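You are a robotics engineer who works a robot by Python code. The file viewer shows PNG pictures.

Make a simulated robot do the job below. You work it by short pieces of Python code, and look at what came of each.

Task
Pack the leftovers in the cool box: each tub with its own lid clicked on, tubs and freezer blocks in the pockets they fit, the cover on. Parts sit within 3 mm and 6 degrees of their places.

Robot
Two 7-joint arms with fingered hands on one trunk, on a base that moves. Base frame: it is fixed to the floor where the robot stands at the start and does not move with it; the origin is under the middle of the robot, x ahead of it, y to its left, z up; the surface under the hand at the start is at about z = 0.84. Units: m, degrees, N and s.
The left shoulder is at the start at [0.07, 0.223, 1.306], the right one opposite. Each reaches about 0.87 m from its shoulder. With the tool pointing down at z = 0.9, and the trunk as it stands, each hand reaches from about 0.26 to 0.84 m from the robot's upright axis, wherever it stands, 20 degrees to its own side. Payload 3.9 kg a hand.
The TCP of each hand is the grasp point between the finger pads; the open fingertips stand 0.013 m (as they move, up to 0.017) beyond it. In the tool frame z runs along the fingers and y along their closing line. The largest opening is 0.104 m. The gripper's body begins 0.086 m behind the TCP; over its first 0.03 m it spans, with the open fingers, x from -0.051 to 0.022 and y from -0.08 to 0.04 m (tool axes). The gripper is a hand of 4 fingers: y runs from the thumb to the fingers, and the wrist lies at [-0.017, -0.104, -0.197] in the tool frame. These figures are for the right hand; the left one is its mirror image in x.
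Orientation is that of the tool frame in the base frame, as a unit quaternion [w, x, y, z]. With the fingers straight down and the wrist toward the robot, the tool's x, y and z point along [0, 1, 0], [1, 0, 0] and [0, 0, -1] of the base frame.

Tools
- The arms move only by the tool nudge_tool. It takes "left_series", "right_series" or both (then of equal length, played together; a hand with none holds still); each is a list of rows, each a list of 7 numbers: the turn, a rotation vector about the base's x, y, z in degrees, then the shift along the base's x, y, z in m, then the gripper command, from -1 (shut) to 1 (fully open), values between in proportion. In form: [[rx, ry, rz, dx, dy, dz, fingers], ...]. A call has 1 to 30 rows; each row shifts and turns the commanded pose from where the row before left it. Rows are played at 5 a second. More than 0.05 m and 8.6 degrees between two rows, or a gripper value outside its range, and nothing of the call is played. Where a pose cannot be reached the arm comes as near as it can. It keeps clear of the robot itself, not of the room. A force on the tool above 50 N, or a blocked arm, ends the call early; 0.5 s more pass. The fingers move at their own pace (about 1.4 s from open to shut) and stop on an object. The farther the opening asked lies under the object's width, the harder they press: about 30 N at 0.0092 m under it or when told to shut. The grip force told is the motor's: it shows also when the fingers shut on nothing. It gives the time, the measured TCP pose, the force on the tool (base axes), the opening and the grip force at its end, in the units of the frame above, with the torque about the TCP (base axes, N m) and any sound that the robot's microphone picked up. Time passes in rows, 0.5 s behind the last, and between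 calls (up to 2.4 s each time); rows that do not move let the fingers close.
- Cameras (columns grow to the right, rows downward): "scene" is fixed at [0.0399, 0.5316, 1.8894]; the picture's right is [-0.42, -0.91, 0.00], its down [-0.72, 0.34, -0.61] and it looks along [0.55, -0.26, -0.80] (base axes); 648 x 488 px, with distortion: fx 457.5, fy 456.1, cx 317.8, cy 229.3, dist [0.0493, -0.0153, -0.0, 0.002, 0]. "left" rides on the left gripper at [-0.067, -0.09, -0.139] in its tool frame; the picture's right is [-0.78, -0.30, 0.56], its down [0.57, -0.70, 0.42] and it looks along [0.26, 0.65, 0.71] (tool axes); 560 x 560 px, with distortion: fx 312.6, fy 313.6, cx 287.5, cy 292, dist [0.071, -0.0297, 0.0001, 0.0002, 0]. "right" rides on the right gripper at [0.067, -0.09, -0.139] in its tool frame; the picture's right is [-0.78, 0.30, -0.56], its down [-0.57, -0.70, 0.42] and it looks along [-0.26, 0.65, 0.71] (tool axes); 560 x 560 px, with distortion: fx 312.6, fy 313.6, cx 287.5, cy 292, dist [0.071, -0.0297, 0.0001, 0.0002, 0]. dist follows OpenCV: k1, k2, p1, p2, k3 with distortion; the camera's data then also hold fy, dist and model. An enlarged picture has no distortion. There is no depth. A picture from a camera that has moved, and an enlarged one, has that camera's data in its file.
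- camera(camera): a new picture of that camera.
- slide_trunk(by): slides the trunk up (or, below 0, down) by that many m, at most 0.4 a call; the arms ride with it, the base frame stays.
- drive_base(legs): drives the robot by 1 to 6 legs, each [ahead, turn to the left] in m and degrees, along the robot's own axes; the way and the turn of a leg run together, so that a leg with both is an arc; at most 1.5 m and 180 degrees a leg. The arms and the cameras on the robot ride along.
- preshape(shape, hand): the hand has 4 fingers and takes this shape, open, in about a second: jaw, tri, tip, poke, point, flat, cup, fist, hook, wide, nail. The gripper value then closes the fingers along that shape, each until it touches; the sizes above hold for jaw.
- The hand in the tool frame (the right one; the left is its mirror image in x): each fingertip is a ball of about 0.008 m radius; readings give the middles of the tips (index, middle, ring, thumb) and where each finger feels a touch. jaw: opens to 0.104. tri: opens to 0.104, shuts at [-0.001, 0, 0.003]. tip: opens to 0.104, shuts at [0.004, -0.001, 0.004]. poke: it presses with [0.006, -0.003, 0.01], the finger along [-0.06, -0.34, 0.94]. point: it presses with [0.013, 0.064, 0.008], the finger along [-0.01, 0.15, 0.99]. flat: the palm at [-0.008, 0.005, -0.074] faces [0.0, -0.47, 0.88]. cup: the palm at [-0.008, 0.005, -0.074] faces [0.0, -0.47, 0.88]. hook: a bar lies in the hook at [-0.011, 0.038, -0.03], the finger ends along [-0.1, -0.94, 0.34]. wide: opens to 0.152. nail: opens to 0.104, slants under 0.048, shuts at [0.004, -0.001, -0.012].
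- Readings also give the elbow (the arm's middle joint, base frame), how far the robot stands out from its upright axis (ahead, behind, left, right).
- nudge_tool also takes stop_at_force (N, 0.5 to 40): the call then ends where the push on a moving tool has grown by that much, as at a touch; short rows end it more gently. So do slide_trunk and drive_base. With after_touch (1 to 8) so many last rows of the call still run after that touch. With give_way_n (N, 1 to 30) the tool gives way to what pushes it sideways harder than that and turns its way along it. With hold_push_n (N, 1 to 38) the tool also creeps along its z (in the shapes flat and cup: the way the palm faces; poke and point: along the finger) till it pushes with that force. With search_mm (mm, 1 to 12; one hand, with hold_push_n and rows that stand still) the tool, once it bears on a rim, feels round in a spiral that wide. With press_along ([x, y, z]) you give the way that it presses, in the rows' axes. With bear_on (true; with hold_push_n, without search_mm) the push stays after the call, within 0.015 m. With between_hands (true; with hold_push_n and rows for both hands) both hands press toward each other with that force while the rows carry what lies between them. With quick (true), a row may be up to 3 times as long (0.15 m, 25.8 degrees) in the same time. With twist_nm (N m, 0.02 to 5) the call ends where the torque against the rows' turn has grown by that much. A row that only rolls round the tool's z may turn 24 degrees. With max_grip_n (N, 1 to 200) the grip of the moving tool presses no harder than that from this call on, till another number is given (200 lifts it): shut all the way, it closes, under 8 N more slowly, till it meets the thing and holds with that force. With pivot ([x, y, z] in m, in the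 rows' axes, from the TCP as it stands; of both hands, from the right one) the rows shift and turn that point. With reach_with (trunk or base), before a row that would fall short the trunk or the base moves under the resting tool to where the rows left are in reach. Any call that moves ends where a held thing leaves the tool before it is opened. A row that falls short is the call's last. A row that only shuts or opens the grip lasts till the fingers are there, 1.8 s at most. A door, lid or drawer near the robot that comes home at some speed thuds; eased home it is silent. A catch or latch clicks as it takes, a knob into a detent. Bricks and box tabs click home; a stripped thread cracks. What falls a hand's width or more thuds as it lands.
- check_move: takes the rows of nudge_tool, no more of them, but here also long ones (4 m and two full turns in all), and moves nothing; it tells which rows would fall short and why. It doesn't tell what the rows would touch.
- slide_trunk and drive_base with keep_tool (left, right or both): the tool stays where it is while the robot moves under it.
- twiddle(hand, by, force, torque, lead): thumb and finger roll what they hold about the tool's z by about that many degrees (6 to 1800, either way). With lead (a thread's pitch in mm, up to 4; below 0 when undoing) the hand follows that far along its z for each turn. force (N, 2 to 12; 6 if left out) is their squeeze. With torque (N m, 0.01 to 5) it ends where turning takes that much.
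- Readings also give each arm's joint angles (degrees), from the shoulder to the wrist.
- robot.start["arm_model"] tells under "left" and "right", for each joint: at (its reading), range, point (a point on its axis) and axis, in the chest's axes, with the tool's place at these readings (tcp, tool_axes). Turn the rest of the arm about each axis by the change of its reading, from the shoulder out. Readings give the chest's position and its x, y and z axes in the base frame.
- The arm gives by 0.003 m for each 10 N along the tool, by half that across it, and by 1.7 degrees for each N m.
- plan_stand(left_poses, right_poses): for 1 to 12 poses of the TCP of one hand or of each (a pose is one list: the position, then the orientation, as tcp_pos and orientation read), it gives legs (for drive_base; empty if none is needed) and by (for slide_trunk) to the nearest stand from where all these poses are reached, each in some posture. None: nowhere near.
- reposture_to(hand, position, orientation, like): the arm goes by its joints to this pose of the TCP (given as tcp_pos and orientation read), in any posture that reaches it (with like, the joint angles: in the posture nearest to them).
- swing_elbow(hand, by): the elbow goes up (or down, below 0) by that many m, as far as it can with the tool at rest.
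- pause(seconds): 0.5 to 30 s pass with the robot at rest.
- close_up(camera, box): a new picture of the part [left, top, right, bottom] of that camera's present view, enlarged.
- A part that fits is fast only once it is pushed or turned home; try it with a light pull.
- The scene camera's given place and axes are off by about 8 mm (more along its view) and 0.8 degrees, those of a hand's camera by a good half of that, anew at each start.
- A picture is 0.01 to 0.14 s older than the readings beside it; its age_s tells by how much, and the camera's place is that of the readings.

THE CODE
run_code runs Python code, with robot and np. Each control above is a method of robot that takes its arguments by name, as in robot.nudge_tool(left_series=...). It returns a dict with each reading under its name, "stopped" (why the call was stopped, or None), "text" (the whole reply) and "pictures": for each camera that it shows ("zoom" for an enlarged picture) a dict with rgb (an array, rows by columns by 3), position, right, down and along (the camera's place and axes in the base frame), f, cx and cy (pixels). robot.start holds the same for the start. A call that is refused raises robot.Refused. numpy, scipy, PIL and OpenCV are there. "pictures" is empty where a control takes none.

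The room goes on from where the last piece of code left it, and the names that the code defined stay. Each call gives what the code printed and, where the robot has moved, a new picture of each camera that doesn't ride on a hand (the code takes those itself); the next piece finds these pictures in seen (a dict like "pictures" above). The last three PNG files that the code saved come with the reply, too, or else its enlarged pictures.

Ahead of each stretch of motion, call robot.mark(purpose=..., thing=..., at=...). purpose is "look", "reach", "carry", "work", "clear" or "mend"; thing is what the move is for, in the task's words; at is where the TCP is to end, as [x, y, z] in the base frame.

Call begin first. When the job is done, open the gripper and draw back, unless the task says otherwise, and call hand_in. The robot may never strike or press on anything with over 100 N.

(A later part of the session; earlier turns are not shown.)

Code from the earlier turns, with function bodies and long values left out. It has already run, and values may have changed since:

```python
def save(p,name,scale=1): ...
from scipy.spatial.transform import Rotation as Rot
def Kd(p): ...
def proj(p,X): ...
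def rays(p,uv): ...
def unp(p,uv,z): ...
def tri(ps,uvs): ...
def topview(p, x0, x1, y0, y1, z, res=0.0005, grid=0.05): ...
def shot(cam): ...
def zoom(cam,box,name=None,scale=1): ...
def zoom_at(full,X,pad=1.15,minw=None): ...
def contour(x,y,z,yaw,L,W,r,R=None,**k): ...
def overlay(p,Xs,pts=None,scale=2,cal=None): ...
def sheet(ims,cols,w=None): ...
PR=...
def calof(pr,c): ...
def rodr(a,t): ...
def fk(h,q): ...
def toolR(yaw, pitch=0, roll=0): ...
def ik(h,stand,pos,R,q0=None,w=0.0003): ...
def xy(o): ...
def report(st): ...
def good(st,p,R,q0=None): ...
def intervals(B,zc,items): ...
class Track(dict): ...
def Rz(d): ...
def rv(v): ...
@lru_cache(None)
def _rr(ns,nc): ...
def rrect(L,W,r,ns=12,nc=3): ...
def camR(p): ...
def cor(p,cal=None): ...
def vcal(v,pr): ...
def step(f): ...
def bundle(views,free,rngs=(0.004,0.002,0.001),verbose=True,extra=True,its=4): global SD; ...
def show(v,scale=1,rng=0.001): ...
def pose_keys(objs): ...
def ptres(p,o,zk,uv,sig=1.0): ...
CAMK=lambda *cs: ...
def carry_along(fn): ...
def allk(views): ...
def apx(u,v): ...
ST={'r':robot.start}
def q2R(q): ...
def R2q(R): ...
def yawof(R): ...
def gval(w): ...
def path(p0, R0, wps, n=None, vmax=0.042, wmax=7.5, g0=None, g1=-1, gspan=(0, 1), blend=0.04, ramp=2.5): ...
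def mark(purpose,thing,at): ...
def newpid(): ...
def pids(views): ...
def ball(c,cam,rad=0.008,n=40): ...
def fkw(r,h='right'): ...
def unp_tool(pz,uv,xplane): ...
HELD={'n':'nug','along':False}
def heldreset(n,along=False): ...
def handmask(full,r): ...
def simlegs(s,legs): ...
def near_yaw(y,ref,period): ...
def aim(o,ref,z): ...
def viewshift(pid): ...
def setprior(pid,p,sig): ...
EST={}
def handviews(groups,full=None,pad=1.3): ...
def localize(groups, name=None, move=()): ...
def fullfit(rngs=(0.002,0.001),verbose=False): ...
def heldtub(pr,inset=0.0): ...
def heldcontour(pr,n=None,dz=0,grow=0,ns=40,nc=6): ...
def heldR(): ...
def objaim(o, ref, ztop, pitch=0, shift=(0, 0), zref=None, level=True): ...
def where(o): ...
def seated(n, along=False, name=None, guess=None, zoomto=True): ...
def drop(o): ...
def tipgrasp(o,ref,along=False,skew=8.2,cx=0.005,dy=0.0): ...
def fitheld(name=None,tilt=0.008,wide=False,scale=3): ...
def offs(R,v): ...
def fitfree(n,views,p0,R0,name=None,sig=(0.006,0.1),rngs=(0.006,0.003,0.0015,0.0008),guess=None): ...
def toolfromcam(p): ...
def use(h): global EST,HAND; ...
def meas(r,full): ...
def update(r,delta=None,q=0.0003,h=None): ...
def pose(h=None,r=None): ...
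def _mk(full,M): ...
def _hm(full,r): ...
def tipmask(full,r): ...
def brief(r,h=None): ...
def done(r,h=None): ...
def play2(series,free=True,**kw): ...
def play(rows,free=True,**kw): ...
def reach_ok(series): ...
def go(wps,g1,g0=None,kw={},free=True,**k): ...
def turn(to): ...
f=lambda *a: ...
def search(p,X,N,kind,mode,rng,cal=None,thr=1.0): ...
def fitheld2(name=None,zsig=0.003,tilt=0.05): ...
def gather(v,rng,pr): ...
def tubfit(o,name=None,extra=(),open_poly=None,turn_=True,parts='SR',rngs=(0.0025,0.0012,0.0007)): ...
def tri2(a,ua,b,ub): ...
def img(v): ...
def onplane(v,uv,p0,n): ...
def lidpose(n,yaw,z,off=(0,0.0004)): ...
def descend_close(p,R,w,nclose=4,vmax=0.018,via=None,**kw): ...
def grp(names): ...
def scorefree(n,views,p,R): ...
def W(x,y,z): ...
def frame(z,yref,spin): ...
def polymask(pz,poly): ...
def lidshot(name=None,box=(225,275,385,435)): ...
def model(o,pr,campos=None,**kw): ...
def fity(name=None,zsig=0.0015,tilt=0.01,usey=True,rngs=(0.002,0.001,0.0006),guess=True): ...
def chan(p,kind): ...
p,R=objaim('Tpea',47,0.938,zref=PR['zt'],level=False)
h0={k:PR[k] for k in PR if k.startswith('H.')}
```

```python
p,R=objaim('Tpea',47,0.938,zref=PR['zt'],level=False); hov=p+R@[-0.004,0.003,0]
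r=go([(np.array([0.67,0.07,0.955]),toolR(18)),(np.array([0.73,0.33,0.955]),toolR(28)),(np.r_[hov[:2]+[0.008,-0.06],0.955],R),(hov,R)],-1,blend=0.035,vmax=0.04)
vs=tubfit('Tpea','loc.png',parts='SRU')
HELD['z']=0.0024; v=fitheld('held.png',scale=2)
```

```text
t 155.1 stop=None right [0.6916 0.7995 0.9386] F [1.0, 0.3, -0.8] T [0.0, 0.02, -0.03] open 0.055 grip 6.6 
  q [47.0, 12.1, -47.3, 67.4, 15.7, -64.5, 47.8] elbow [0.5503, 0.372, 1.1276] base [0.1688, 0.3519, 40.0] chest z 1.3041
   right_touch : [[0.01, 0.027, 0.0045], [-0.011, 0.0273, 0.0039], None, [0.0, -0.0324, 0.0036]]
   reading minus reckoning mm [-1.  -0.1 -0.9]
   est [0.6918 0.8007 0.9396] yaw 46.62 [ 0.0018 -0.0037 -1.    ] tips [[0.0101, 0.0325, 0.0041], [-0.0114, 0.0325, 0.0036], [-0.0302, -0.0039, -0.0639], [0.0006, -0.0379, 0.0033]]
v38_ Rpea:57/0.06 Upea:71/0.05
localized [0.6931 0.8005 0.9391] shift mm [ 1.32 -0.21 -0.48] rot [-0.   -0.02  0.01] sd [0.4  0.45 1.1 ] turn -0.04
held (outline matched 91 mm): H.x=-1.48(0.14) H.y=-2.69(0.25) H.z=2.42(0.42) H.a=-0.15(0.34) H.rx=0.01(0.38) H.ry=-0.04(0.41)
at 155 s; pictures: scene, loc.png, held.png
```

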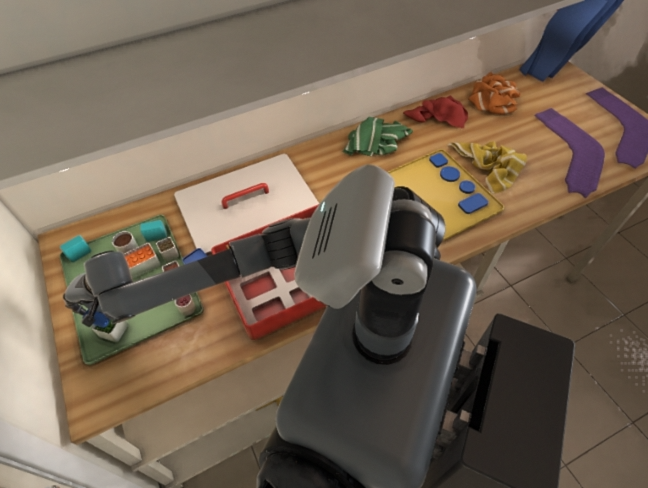

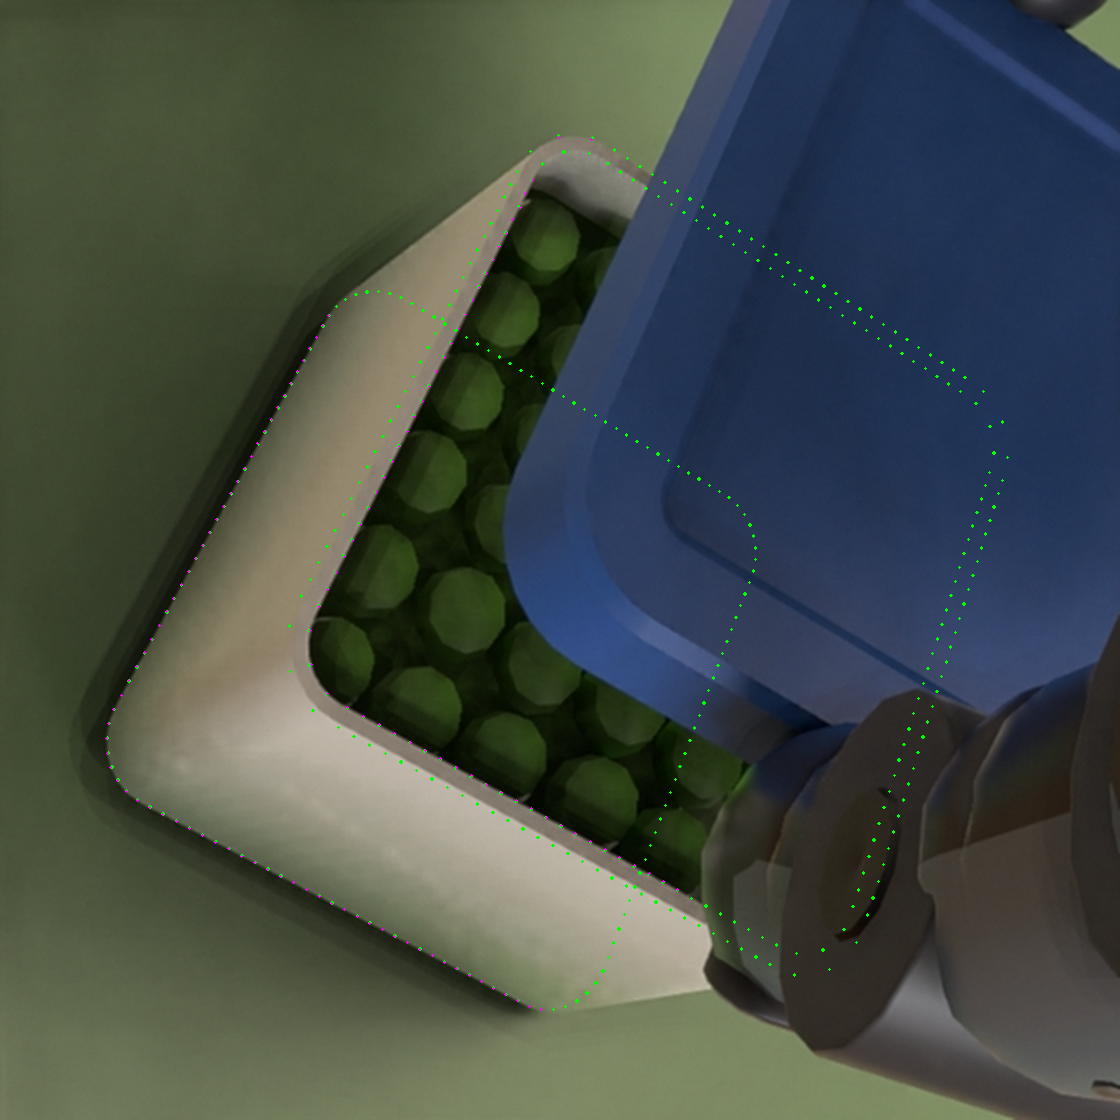

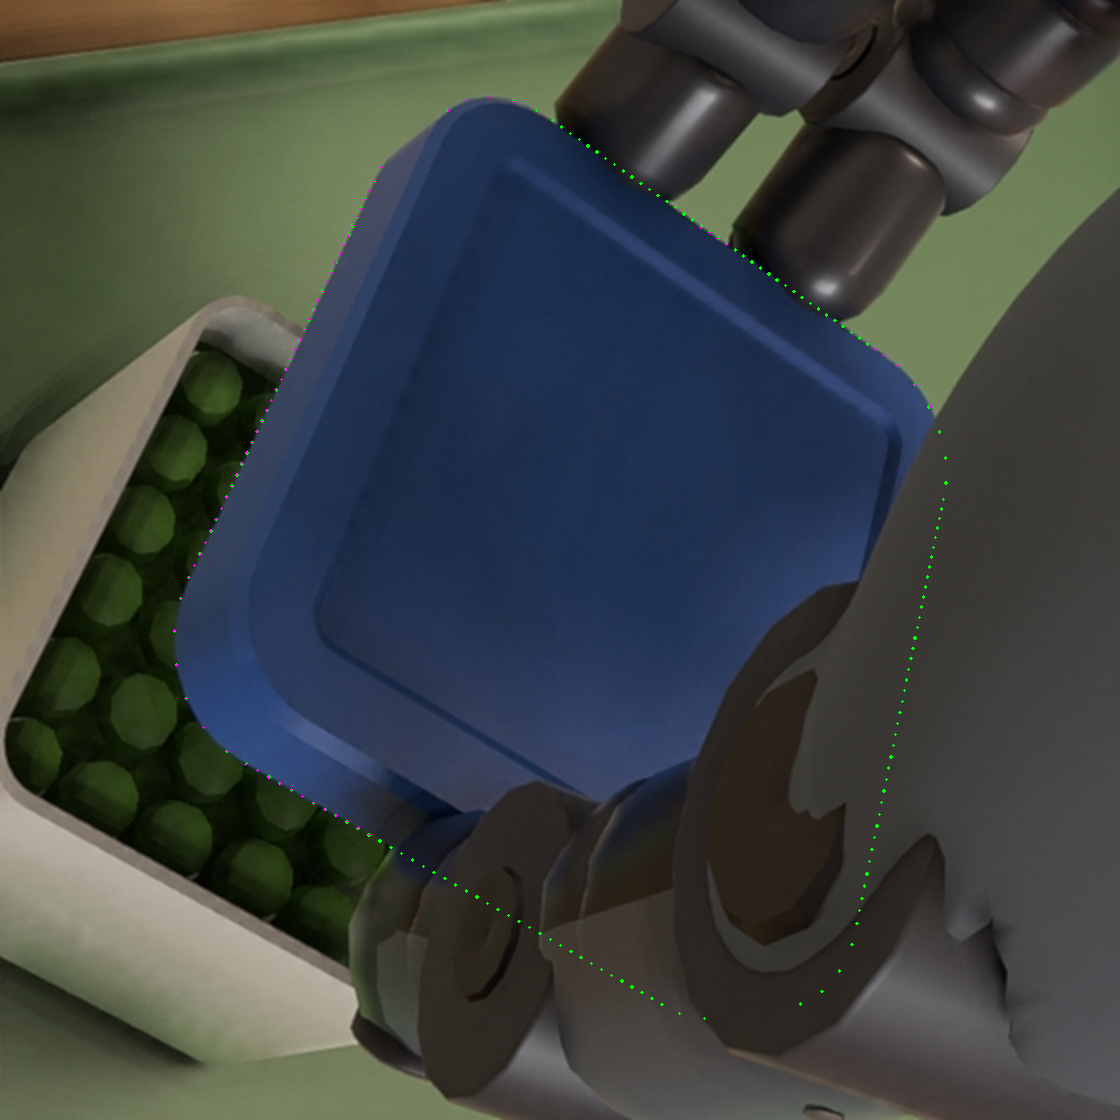

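```python
def lid_to_rim(o,ref,name='loc.png',**tk):
    p,R=objaim(o,ref,0.909,zref=PR['zt'],level=False)
    r=go([(p+[0,0,0.008],R),(p,R)],-1,vmax=0.02,blend=0.008)
    vs=tubfit(o,name,parts='U',**tk); fitheld()
    p,R=objaim(o,ref,0.909,zref=PR['zt'],level=False); d=p-EST['p']; print('to go mm',(d*1000).round(2),np.degrees(Rot.from_matrix(R@EST['R'].T).as_rotvec()).round(2))
    return d
d=lid_to_rim('Tpea',47)
```

```text
t 156.4 stop=None right [0.6869 0.7993 0.9107] F [-0.4, 0.3, -0.1] T [0.02, 0.0, -0.03] open 0.055 grip 6.0 
  q [45.6, 10.5, -48.7, 64.1, 13.9, -60.9, 49.1] elbow [0.5415, 0.3715, 1.1186] base [0.1688, 0.3519, 40.0] chest z 1.3041
   right_touch : [[0.0106, 0.0272, 0.0035], [-0.0109, 0.0283, 0.0038], None, [0.0003, -0.0324, 0.0034]]
   reading minus reckoning mm [-1.1  0.5  0.1]
   est [0.6873 0.8009 0.9114] yaw 46.74 [ 0.0006  0.0002 -1.    ] tips [[0.0101, 0.0325, 0.0041], [-0.0114, 0.0325, 0.0036], [-0.0302, -0.0039, -0.0639], [0.0006, -0.0379, 0.0033]]
v39_ Upea:67/0.01
localized [0.687  0.8012 0.9114] shift mm [-0.25  0.28 -0.07] rot [-0.  0. -0.] sd [0.46 0.55 1.36] turn 0.08
held (outline matched 90 mm): H.x=-1.58(0.15) H.y=-2.52(0.25) H.z=2.53(0.43) H.a=-0.29(0.35) H.rx=0.12(0.38) H.ry=0.00(0.41)
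to go mm [ 0.47 -0.53  0.16] [-0.01  0.03  0.05]
at 156 s; pictures: scene, loc.png
```

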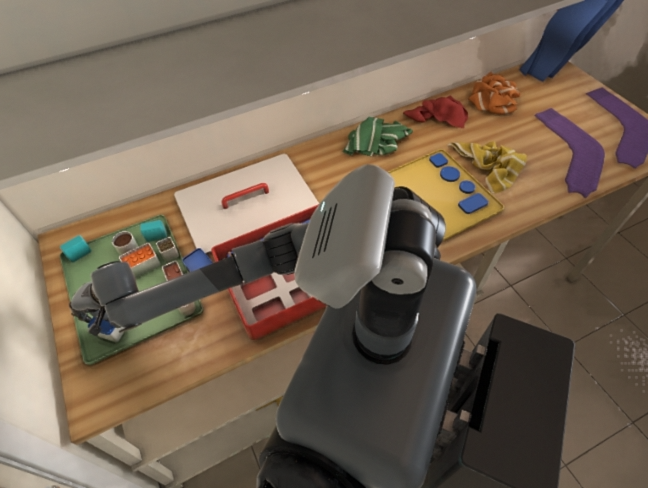

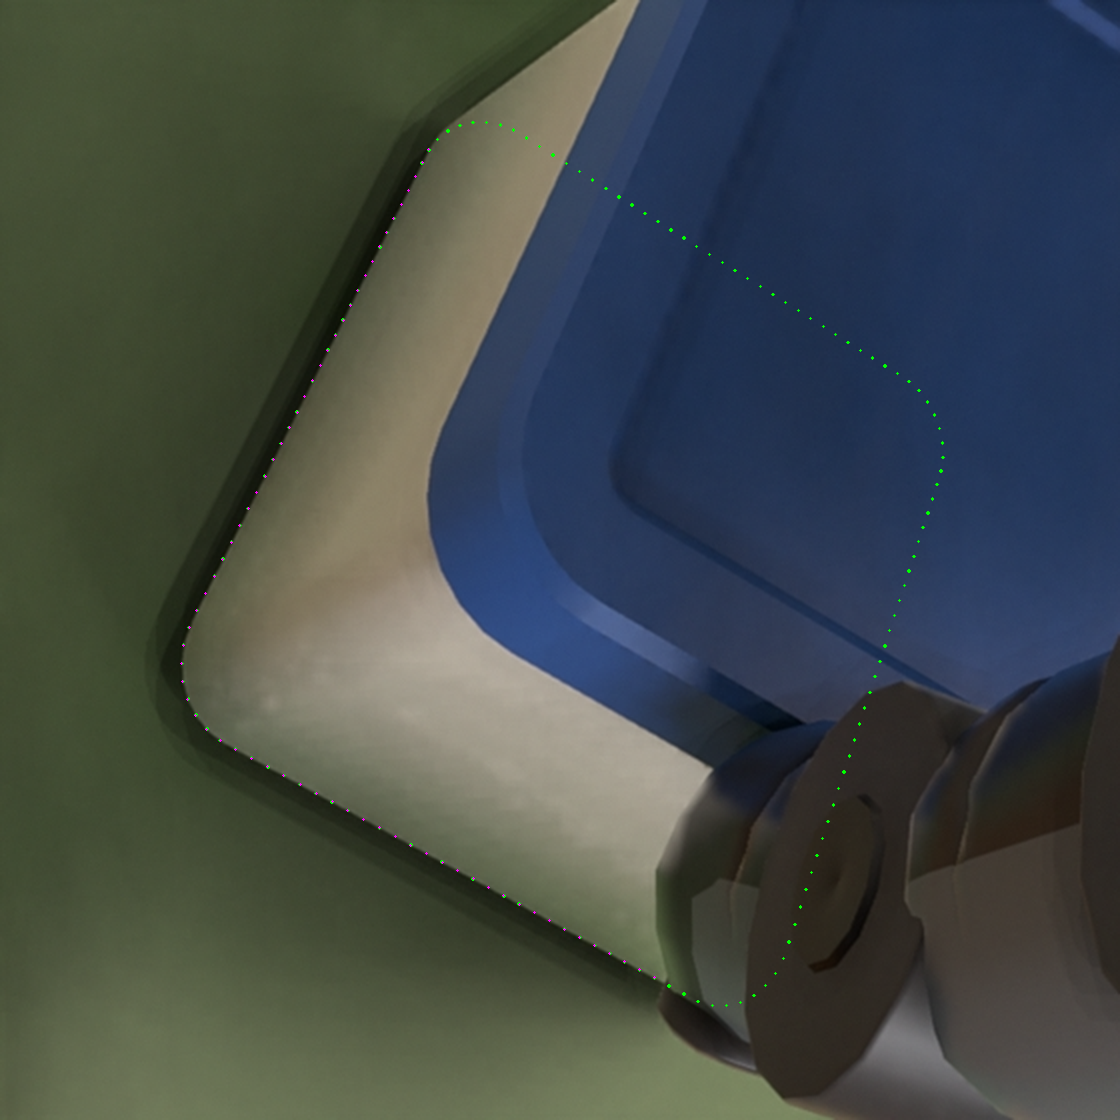

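```python
def lid_touch(d,thing):
    mark('work',thing,EST['p']+d-[0,0,0.0105])
    rows=[[0,0,0,d[0]*0.8,d[1]*0.8,-0.002,-1],[0,0,0,0,0,-0.003,-1],[0,0,0,0,0,-0.0025,-1]]+[[0,0,0,0,0,-0.0015,-1]]*5
    r=play(rows,stop_at_force=3); fitheld()
    print('lid top',(EST['p']+EST['R']@[PR['H.x'],PR['H.y'],PR['H.z']]).round(4),r.get('heard')); return r
r=lid_touch(d,'lid of the pea tub')
fitheld2('held.png',zsig=0.002,tilt=0.015)
```

```text
t 158.7 stop=stopped in row 8 (right hand): the force on the tool changed by as much as was asked; the commanded pose now lies on the row's line, as far along as the tool got right [0.688  0.798  0.8998] F [-0.4, 0.1, 1.4] T [0.03, -0.05, 0.0] open 0.0532 grip 6.4 
  q [45.4, 10.0, -49.0, 62.2, 13.4, -59.1, 49.2] elbow [0.5392, 0.3772, 1.1166] base [0.1688, 0.3519, 40.0] chest z 1.3041
   right_touch : [[0.0097, 0.0274, 0.0037], [-0.0104, 0.0276, 0.0042], None, [-0.0009, -0.0314, 0.0033]]
   est [0.6882 0.8003 0.9007] yaw 46.69 [ 0.0019  0.0001 -1.    ] tips [[0.0101, 0.0325, 0.0041], [-0.0114, 0.0325, 0.0036], [-0.0302, -0.0039, -0.0639], [-0.0014, -0.0381, 0.0033]]
held (outline matched 91 mm): H.x=-2.05(0.15) H.y=-2.17(0.24) H.z=2.40(0.43) H.a=-1.03(0.35) H.rx=0.02(0.38) H.ry=0.02(0.41)
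lid top [0.6882 0.7973 0.8983] None
right H:72/0.02
H.x=-2.06(0.29) H.y=-2.17(0.48) H.z=2.39(0.95) H.a=-1.02(0.41) H.rx=0.07(0.74) H.ry=0.03(0.65)
at 159 s; pictures: scene, held.png
```

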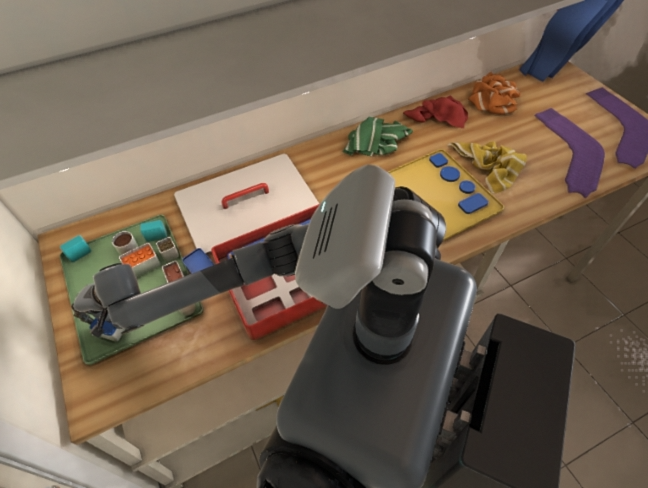

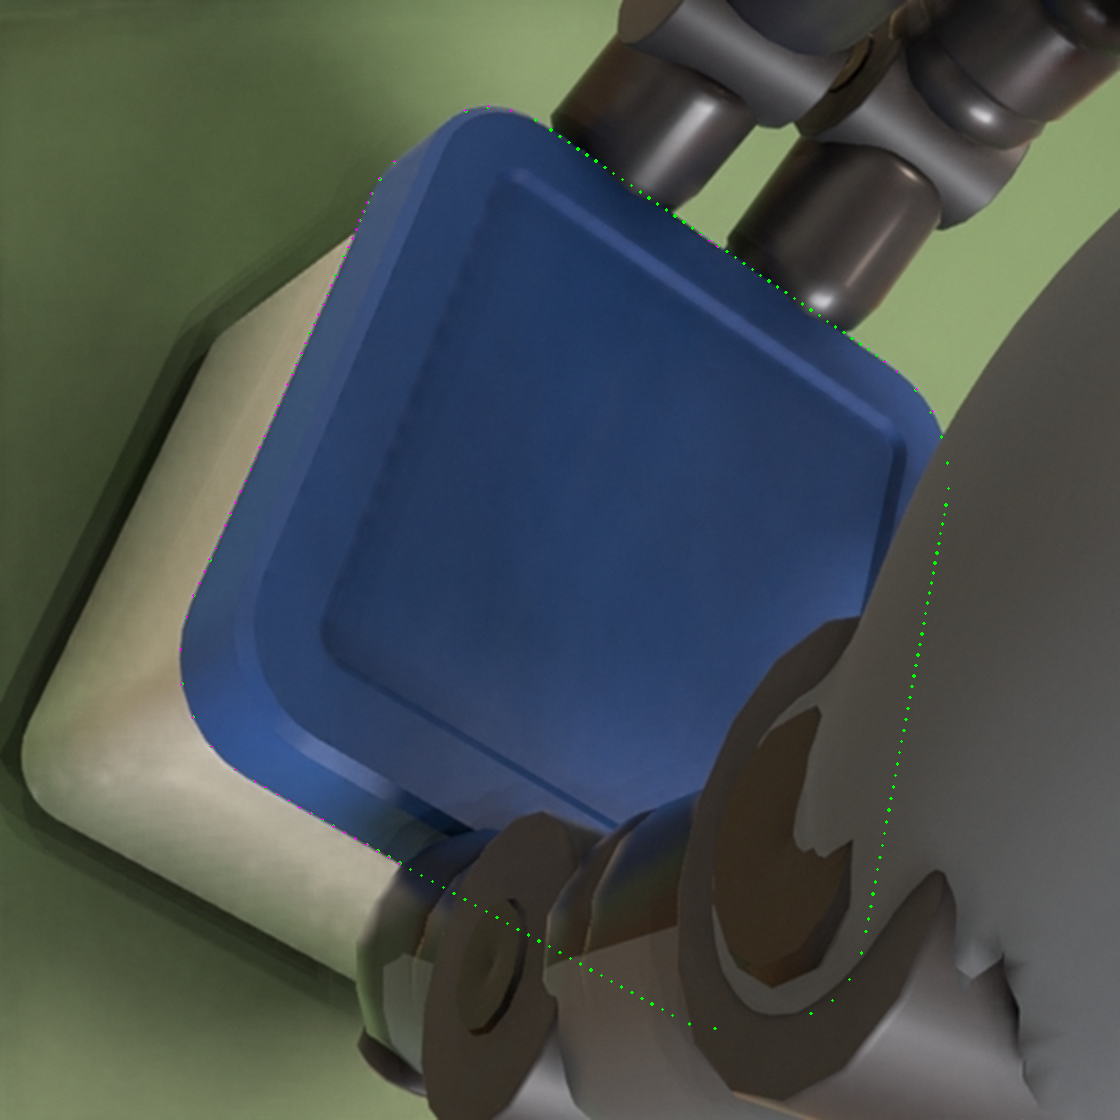

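```python
r=play([[0,0,0,0,0,-0.0025,-1],[0,0,0,0,0,-0.002,-1]],free=False)
print(r.get('heard')); fitheld2(zsig=0.003,tilt=0.015)
```

```text
t 159.2 stop=None right [0.6881 0.799  0.8995] F [0.7, 0.2, 5.2] T [-0.01, 0.0, -0.03] open 0.0532 grip 5.8 
  q [45.5, 9.8, -49.1, 61.6, 13.3, -58.6, 49.3] elbow [0.538, 0.3752, 1.1178] base [0.1688, 0.3519, 40.0] chest z 1.3042
   right_touch : [[0.0098, 0.0276, 0.0041], [-0.0114, 0.0279, 0.0043], None, [-0.0017, -0.0317, 0.0033]]
   est [0.6886 0.8006 0.9   ] yaw 46.70 [ 0.0022  0.0047 -1.    ] tips [[0.0101, 0.0325, 0.0041], [-0.0114, 0.0325, 0.0036], [-0.0302, -0.0039, -0.0639], [-0.0014, -0.0381, 0.0033]]
None
right H:71/0.02
H.x=-2.29(0.32) H.y=-2.10(0.52) H.z=1.47(1.04) H.a=-1.11(0.42) H.rx=0.02(0.77) H.ry=0.06(0.65)
at 159 s; pictures: scene, 529_zoom.png
```

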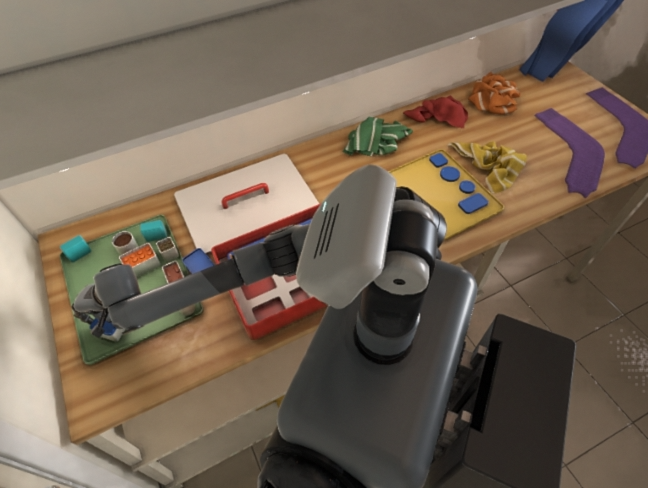

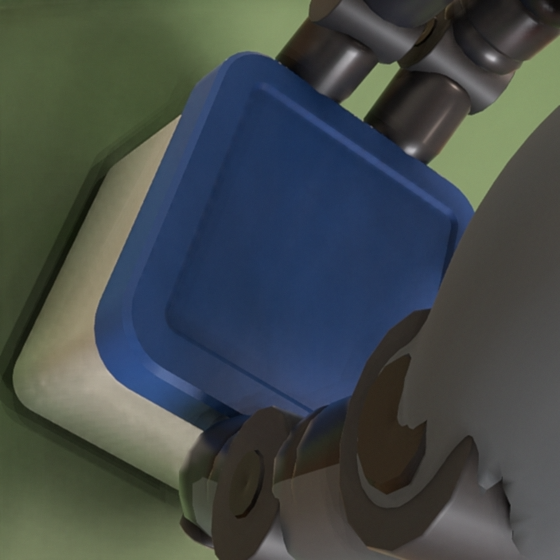

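```python
r=play([[0,0,0,0,0,0,-1]]*6,hold_push_n=19,max_grip_n=200)
print(r.get('heard')); t=r['right_fingertips']; PR['H.y']=((t[0][1]+t[1][1])/2+t[3][1])/2
HELD['z']=0.0005; PR['H.z']=0.0005; fitheld(wide=True); fitheld2('held.png',zsig=0.003,tilt=0.015)
```

```text
t 160.6 stop=None right [0.6888 0.8004 0.8956] F [-1.1, -1.8, 17.0] T [-0.05, 0.05, -0.01] open 0.0474 grip 29.7 
  q [45.6, 9.3, -49.2, 60.2, 13.0, -57.5, 49.4] elbow [0.5345, 0.3804, 1.1147] base [0.1688, 0.3519, 40.0] chest z 1.304
   right_mean force : [0.54, -1.2, 13.75]
   right_touch : [[0.0104, 0.0272, 0.0041], [-0.0112, 0.0267, 0.0026], None, [-0.0012, -0.0319, 0.0029]]
   heard : snap
   est [0.6888 0.8022 0.8963] yaw 46.78 [ 0.0062  0.0071 -1.    ] tips [[0.0105, 0.0314, 0.0037], [-0.0103, 0.0317, 0.0035], [-0.0302, -0.0039, -0.0639], [-0.0014, -0.0381, 0.0033]]
snap
held (outline matched 78 mm): H.x=-3.01(0.16) H.y=-1.87(0.25) H.z=0.29(0.45) H.a=-1.54(0.35) H.rx=-0.19(0.39) H.ry=-0.05(0.43)
right H:67/0.02
H.x=-2.75(0.36) H.y=-2.28(0.58) H.z=-0.56(1.15) H.a=-1.36(0.44) H.rx=0.00(0.77) H.ry=0.09(0.71)
at 161 s; pictures: scene, held.png
```

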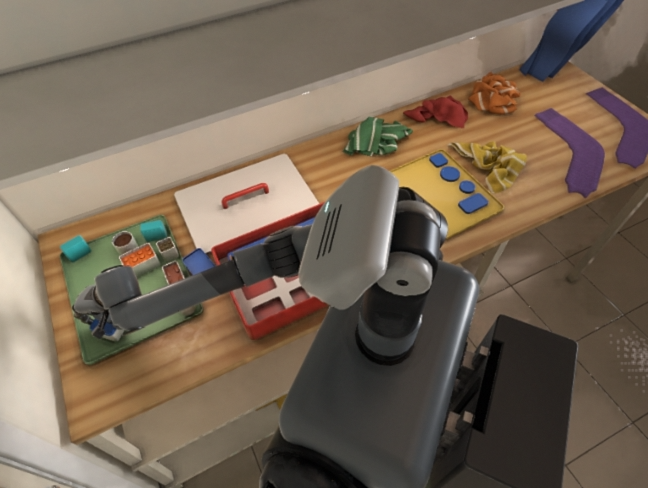

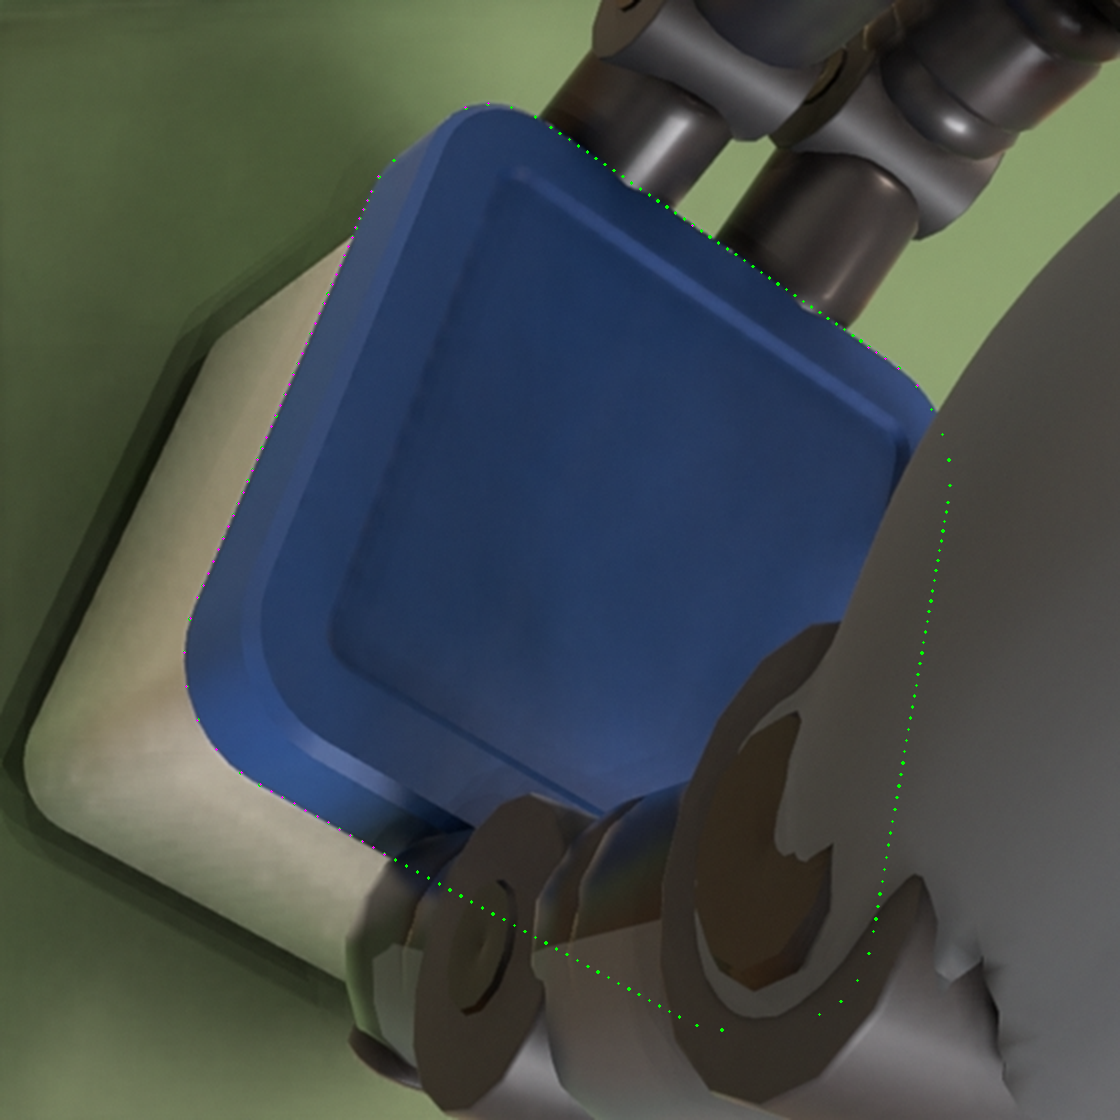

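```python
HELD['tub']=True
mark('carry','pea tub',[*xy('Ppea'),0.899])
def preturn(p,yaw,to):
    b=ST['r']['robot x, y, heading']; c=np.array([b[0],b[1],0]); da=b[2]-to
    return c+Rz(da)@(np.array(p)-c),toolR(yaw+da)
pt,Rt=preturn([*xy('Ppea'),0.995],0.3,19)
p0,R0=pose()
r=go([(p0+[0,0,0.07],R0),(np.array([0.675,0.72,1.0]),toolR(41)),(pt+[0,0,0.008],Rt)],-1,blend=0.035,kw={},free=False)
HELD['z']=0.0003; fitheld('held.png',tilt=0.03,scale=2)
r=done(robot.swing_elbow(hand='left',by=-0.1),'left'); print(r['stands out'])
```

```text
t 163.5 stop=None right [0.6126 0.5119 0.99  ] F [-0.2, -0.4, -0.7] T [-0.02, -0.01, 0.0] open 0.0471 grip 30.0 
  q [4.7, 36.4, -39.5, 134.8, -2.7, -98.2, 67.4] elbow [0.5002, 0.1366, 1.0612] base [0.1688, 0.3519, 40.0] chest z 1.304
   right_touch : [[0.0092, 0.0268, 0.0042], [-0.0109, 0.0269, 0.0024], None, [-0.001, -0.0321, 0.003]]
   est [0.6119 0.5128 0.9906] yaw 21.40 [-0.0132 -0.005  -0.9999] tips [[0.0105, 0.0314, 0.0037], [-0.0103, 0.0317, 0.0035], [-0.0302, -0.0039, -0.0639], [-0.0014, -0.0381, 0.0033]]
held (outline matched 156 mm): H.x=-2.41(0.16) H.y=-2.69(0.21) H.z=0.21(0.45) H.a=-1.11(0.23) H.rx=0.32(0.20) H.ry=-0.44(0.16)
t 165.8 stop=None left [0.0822 0.7191 0.6992] F [0.0, 0.3, -0.2] T [0.01, -0.01, 0.01] open 0.0567 grip 0.1 
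  q [-51.0, 45.4, -16.0, 94.5, -108.9, -3.8, 146.8] elbow [-0.1856, 0.5724, 1.1726] base [0.1688, 0.3519, 40.0] chest z 1.3041
   left hand out of reach, approached as far as the arm can : row 1
[0.509, 0.244, 0.474, 0.455]
at 166 s; pictures: scene, held.png
```

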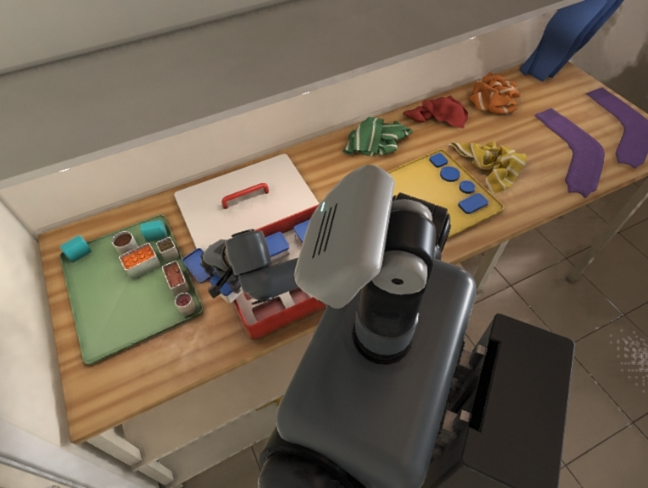

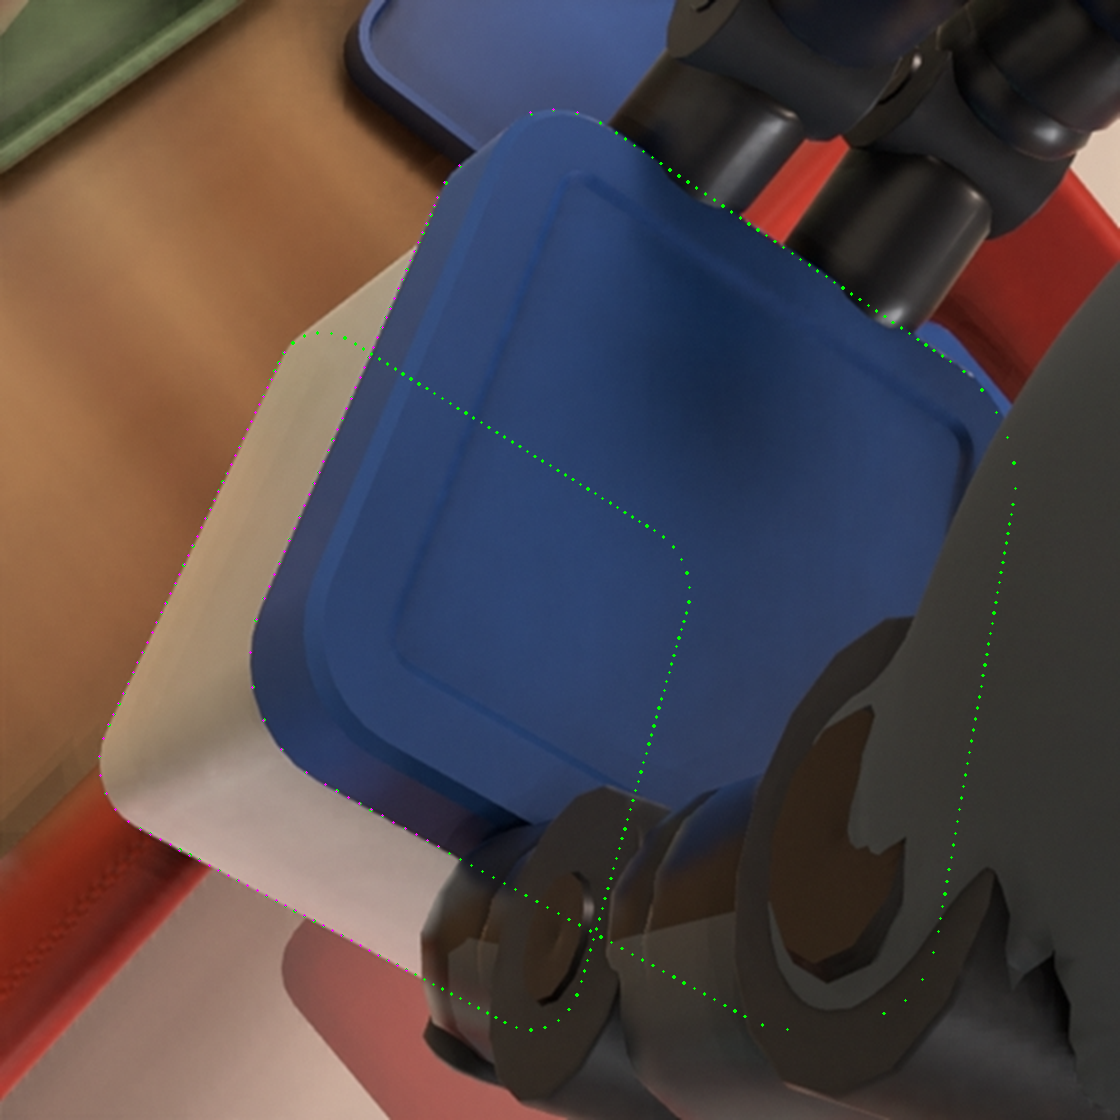

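```python
r=turn(19)
p,R=objaim('Ppea',2,0.937); print(p,yawof(R))
r=go([(p+[0,0,0.02],R),(p,R)],-1,blend=0.015,vmax=0.025,kw=dict(max_grip_n=15))
fitheld('held.png',tilt=0.03,scale=2)
vs=localize([['Ppea'],['Pcar'],['Poli','Pbean']],'loc.png')
where('Ppea')
```

```text
t 167.6 stop=None right [0.6404 0.3434 0.9905] F [-0.2, 0.3, -0.7] T [-0.03, 0.0, 0.0] open 0.0468 grip 30.0 
  q [4.8, 36.3, -39.5, 134.7, -2.7, -98.3, 67.4] elbow [0.4053, 0.0328, 1.0637] base [0.1648, 0.3487, 19.1] chest z 1.3041
   right_touch : [[0.0106, 0.027, 0.0047], [-0.0108, 0.0272, 0.0036], None, [-0.0007, -0.0323, 0.0027]]
   est right [0.6404 0.3454 0.991 ] yaw 0.64
   est left [0.219  0.7263 0.6995] yaw 19.40
[0.6456 0.3463 0.9372] 0.5003512313403371
t 168.9 stop=None right [0.6459 0.3441 0.9375] F [-0.3, -0.2, -1.5] T [0.01, 0.0, 0.0] open 0.0497 grip 14.9 
  q [1.3, 36.6, -42.5, 128.0, -7.6, -88.5, 70.2] elbow [0.3867, 0.0245, 1.0641] base [0.1648, 0.3487, 19.1] chest z 1.3041
   right_touch : [[0.0102, 0.0269, 0.0043], [-0.011, 0.0269, 0.0039], None, [-0.0016, -0.0323, 0.0035]]
   reading minus reckoning mm [-0.1 -0.4  0.9]
   est [0.6456 0.346  0.9378] yaw 0.71 [ 0.0024  0.0055 -1.    ] tips [[0.0093, 0.0323, 0.0035], [-0.0114, 0.0334, 0.0038], [-0.0302, -0.0039, -0.0639], [-0.0014, -0.0381, 0.0033]]
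held (outline matched 150 mm): H.x=-2.31(0.15) H.y=-2.56(0.20) H.z=0.15(0.43) H.a=-1.01(0.23) H.rx=0.99(0.20) H.ry=0.31(0.16)
v40_ Ppea:67/0.13 Pcar:125/0.04 Poli:99/0.05 Pbean:64/0.21
localized [0.6453 0.3464 0.9376] shift mm [-0.32  0.34 -0.22] rot [ 0.03 -0.03 -0.04] sd [0.22 0.24 0.2 ]
top [0.6428 0.344  0.9374] bottom depth in pocket mm -22.3 axis offset at foam mm [-1.4  1. ] yaw off 0.11 lean [-0.9  0.6]
at 169 s; pictures: scene, held.png, loc.png
```

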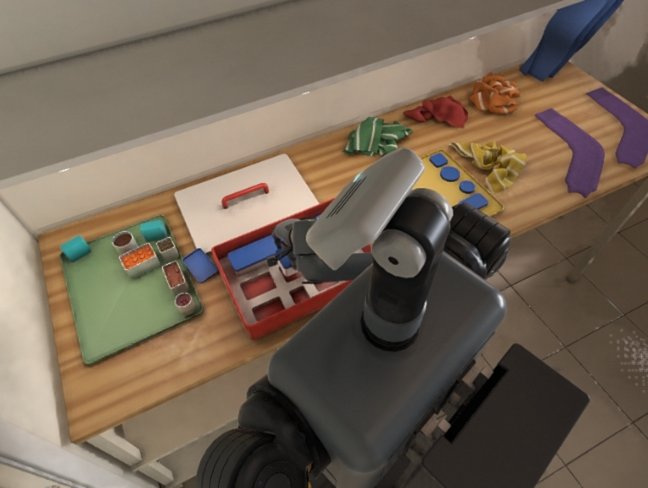

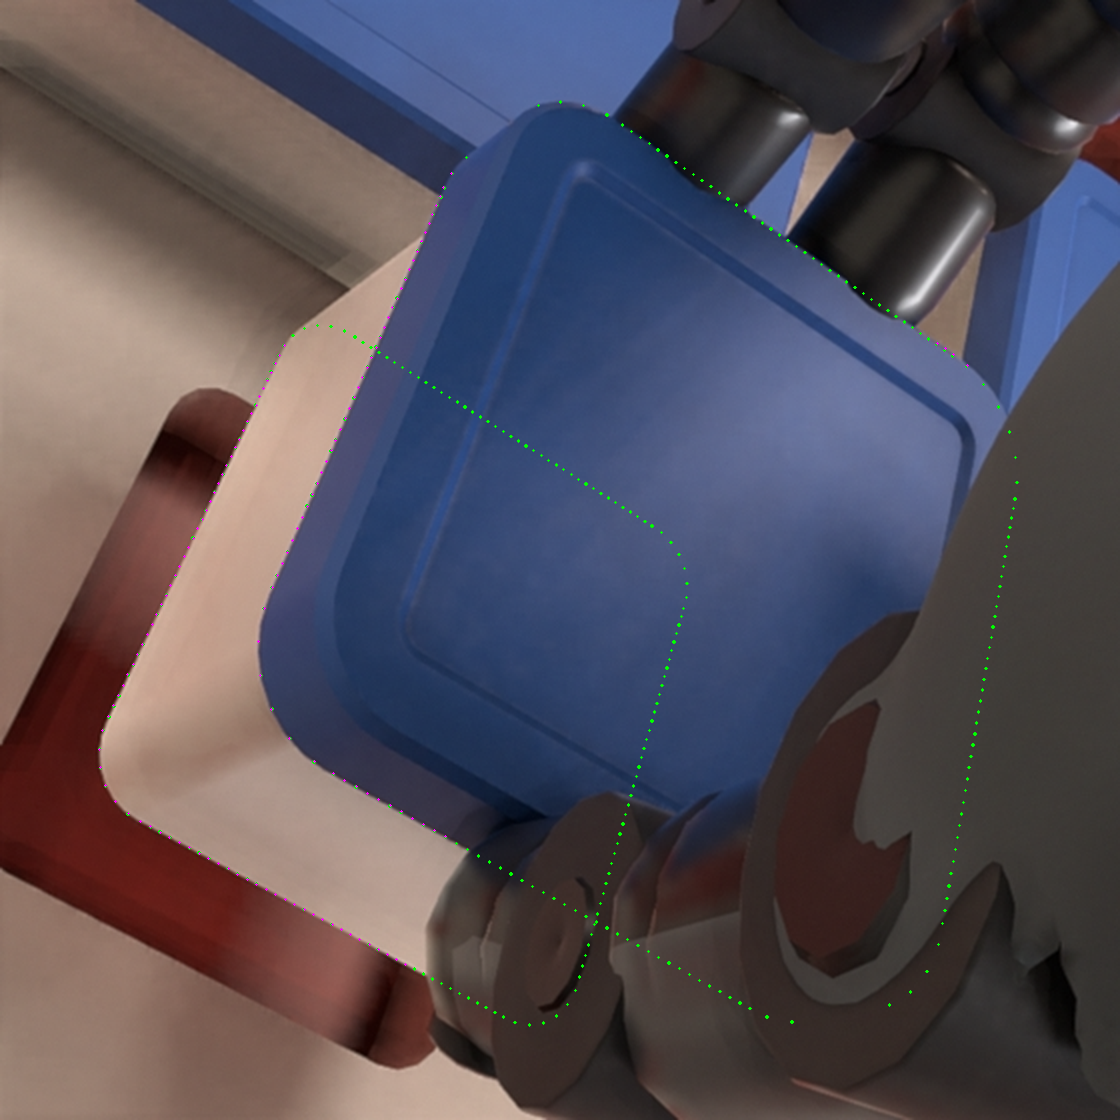

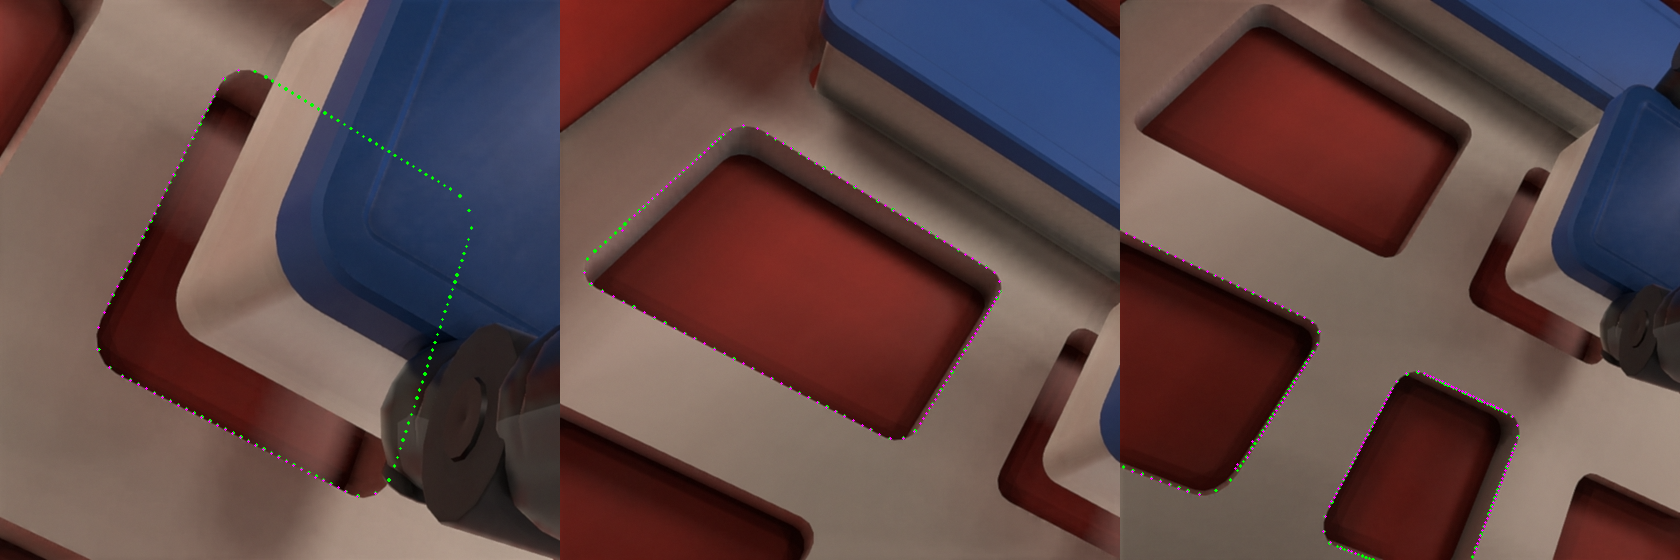

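```python
def insert(o,ref,depth,pitch=0,shift=(0,0),groups=None,f=3):
    p,R=objaim(o,ref,PR['zp']+PR['ht']-depth,pitch=pitch,shift=shift); p1=p-R[:,2]*(depth+0.006)
    r=go([(p1,R),(p,R)],-1,vmax=0.006,blend=0.004,kw=dict(stop_at_force=f))
    fitheld('held.png',tilt=0.03,scale=2); localize(groups); where(o); return r
r=insert('Ppea',2,0.010,groups=[['Pcar'],['Poli','Pbean']])
```

```text
t 171.0 stop=None right [0.6475 0.3451 0.9032] F [0.3, -1.4, -0.9] T [-0.01, 0.04, 0.0] open 0.0502 grip 14.0 
  q [0.3, 37.0, -44.9, 123.2, -10.8, -83.3, 72.9] elbow [0.3803, 0.0229, 1.0609] base [0.1648, 0.3487, 19.1] chest z 1.3037
   right_touch : [[0.0092, 0.0269, 0.0037], [-0.0102, 0.0271, 0.0047], None, [-0.0011, -0.0321, 0.003]]
   reading minus reckoning mm [ 1.3  0.2 -0.5]
   est [0.646  0.3463 0.9051] yaw 0.59 [ 0.0188 -0.0016 -0.9998] tips [[0.0093, 0.0323, 0.0035], [-0.0114, 0.0334, 0.0038], [-0.0302, -0.0039, -0.0639], [-0.0014, -0.0381, 0.0033]]
held (outline matched 149 mm): H.x=-2.31(0.14) H.y=-2.72(0.20) H.z=0.04(0.39) H.a=-1.14(0.23) H.rx=1.03(0.21) H.ry=1.26(0.16)
v41_ Pcar:129/0.03 Poli:89/0.07 Pbean:62/0.17
localized [0.6467 0.346  0.904 ] shift mm [ 0.73 -0.3  -1.09] rot [ 0.02 -0.01 -0.  ] sd [0.19 0.21 0.18]
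top [0.644  0.3436 0.9039] bottom depth in pocket mm 11.2 axis offset at foam mm [1.1 0.6] yaw off 0.14 lean [0.  1.2]
at 171 s; pictures: scene, held.png
```

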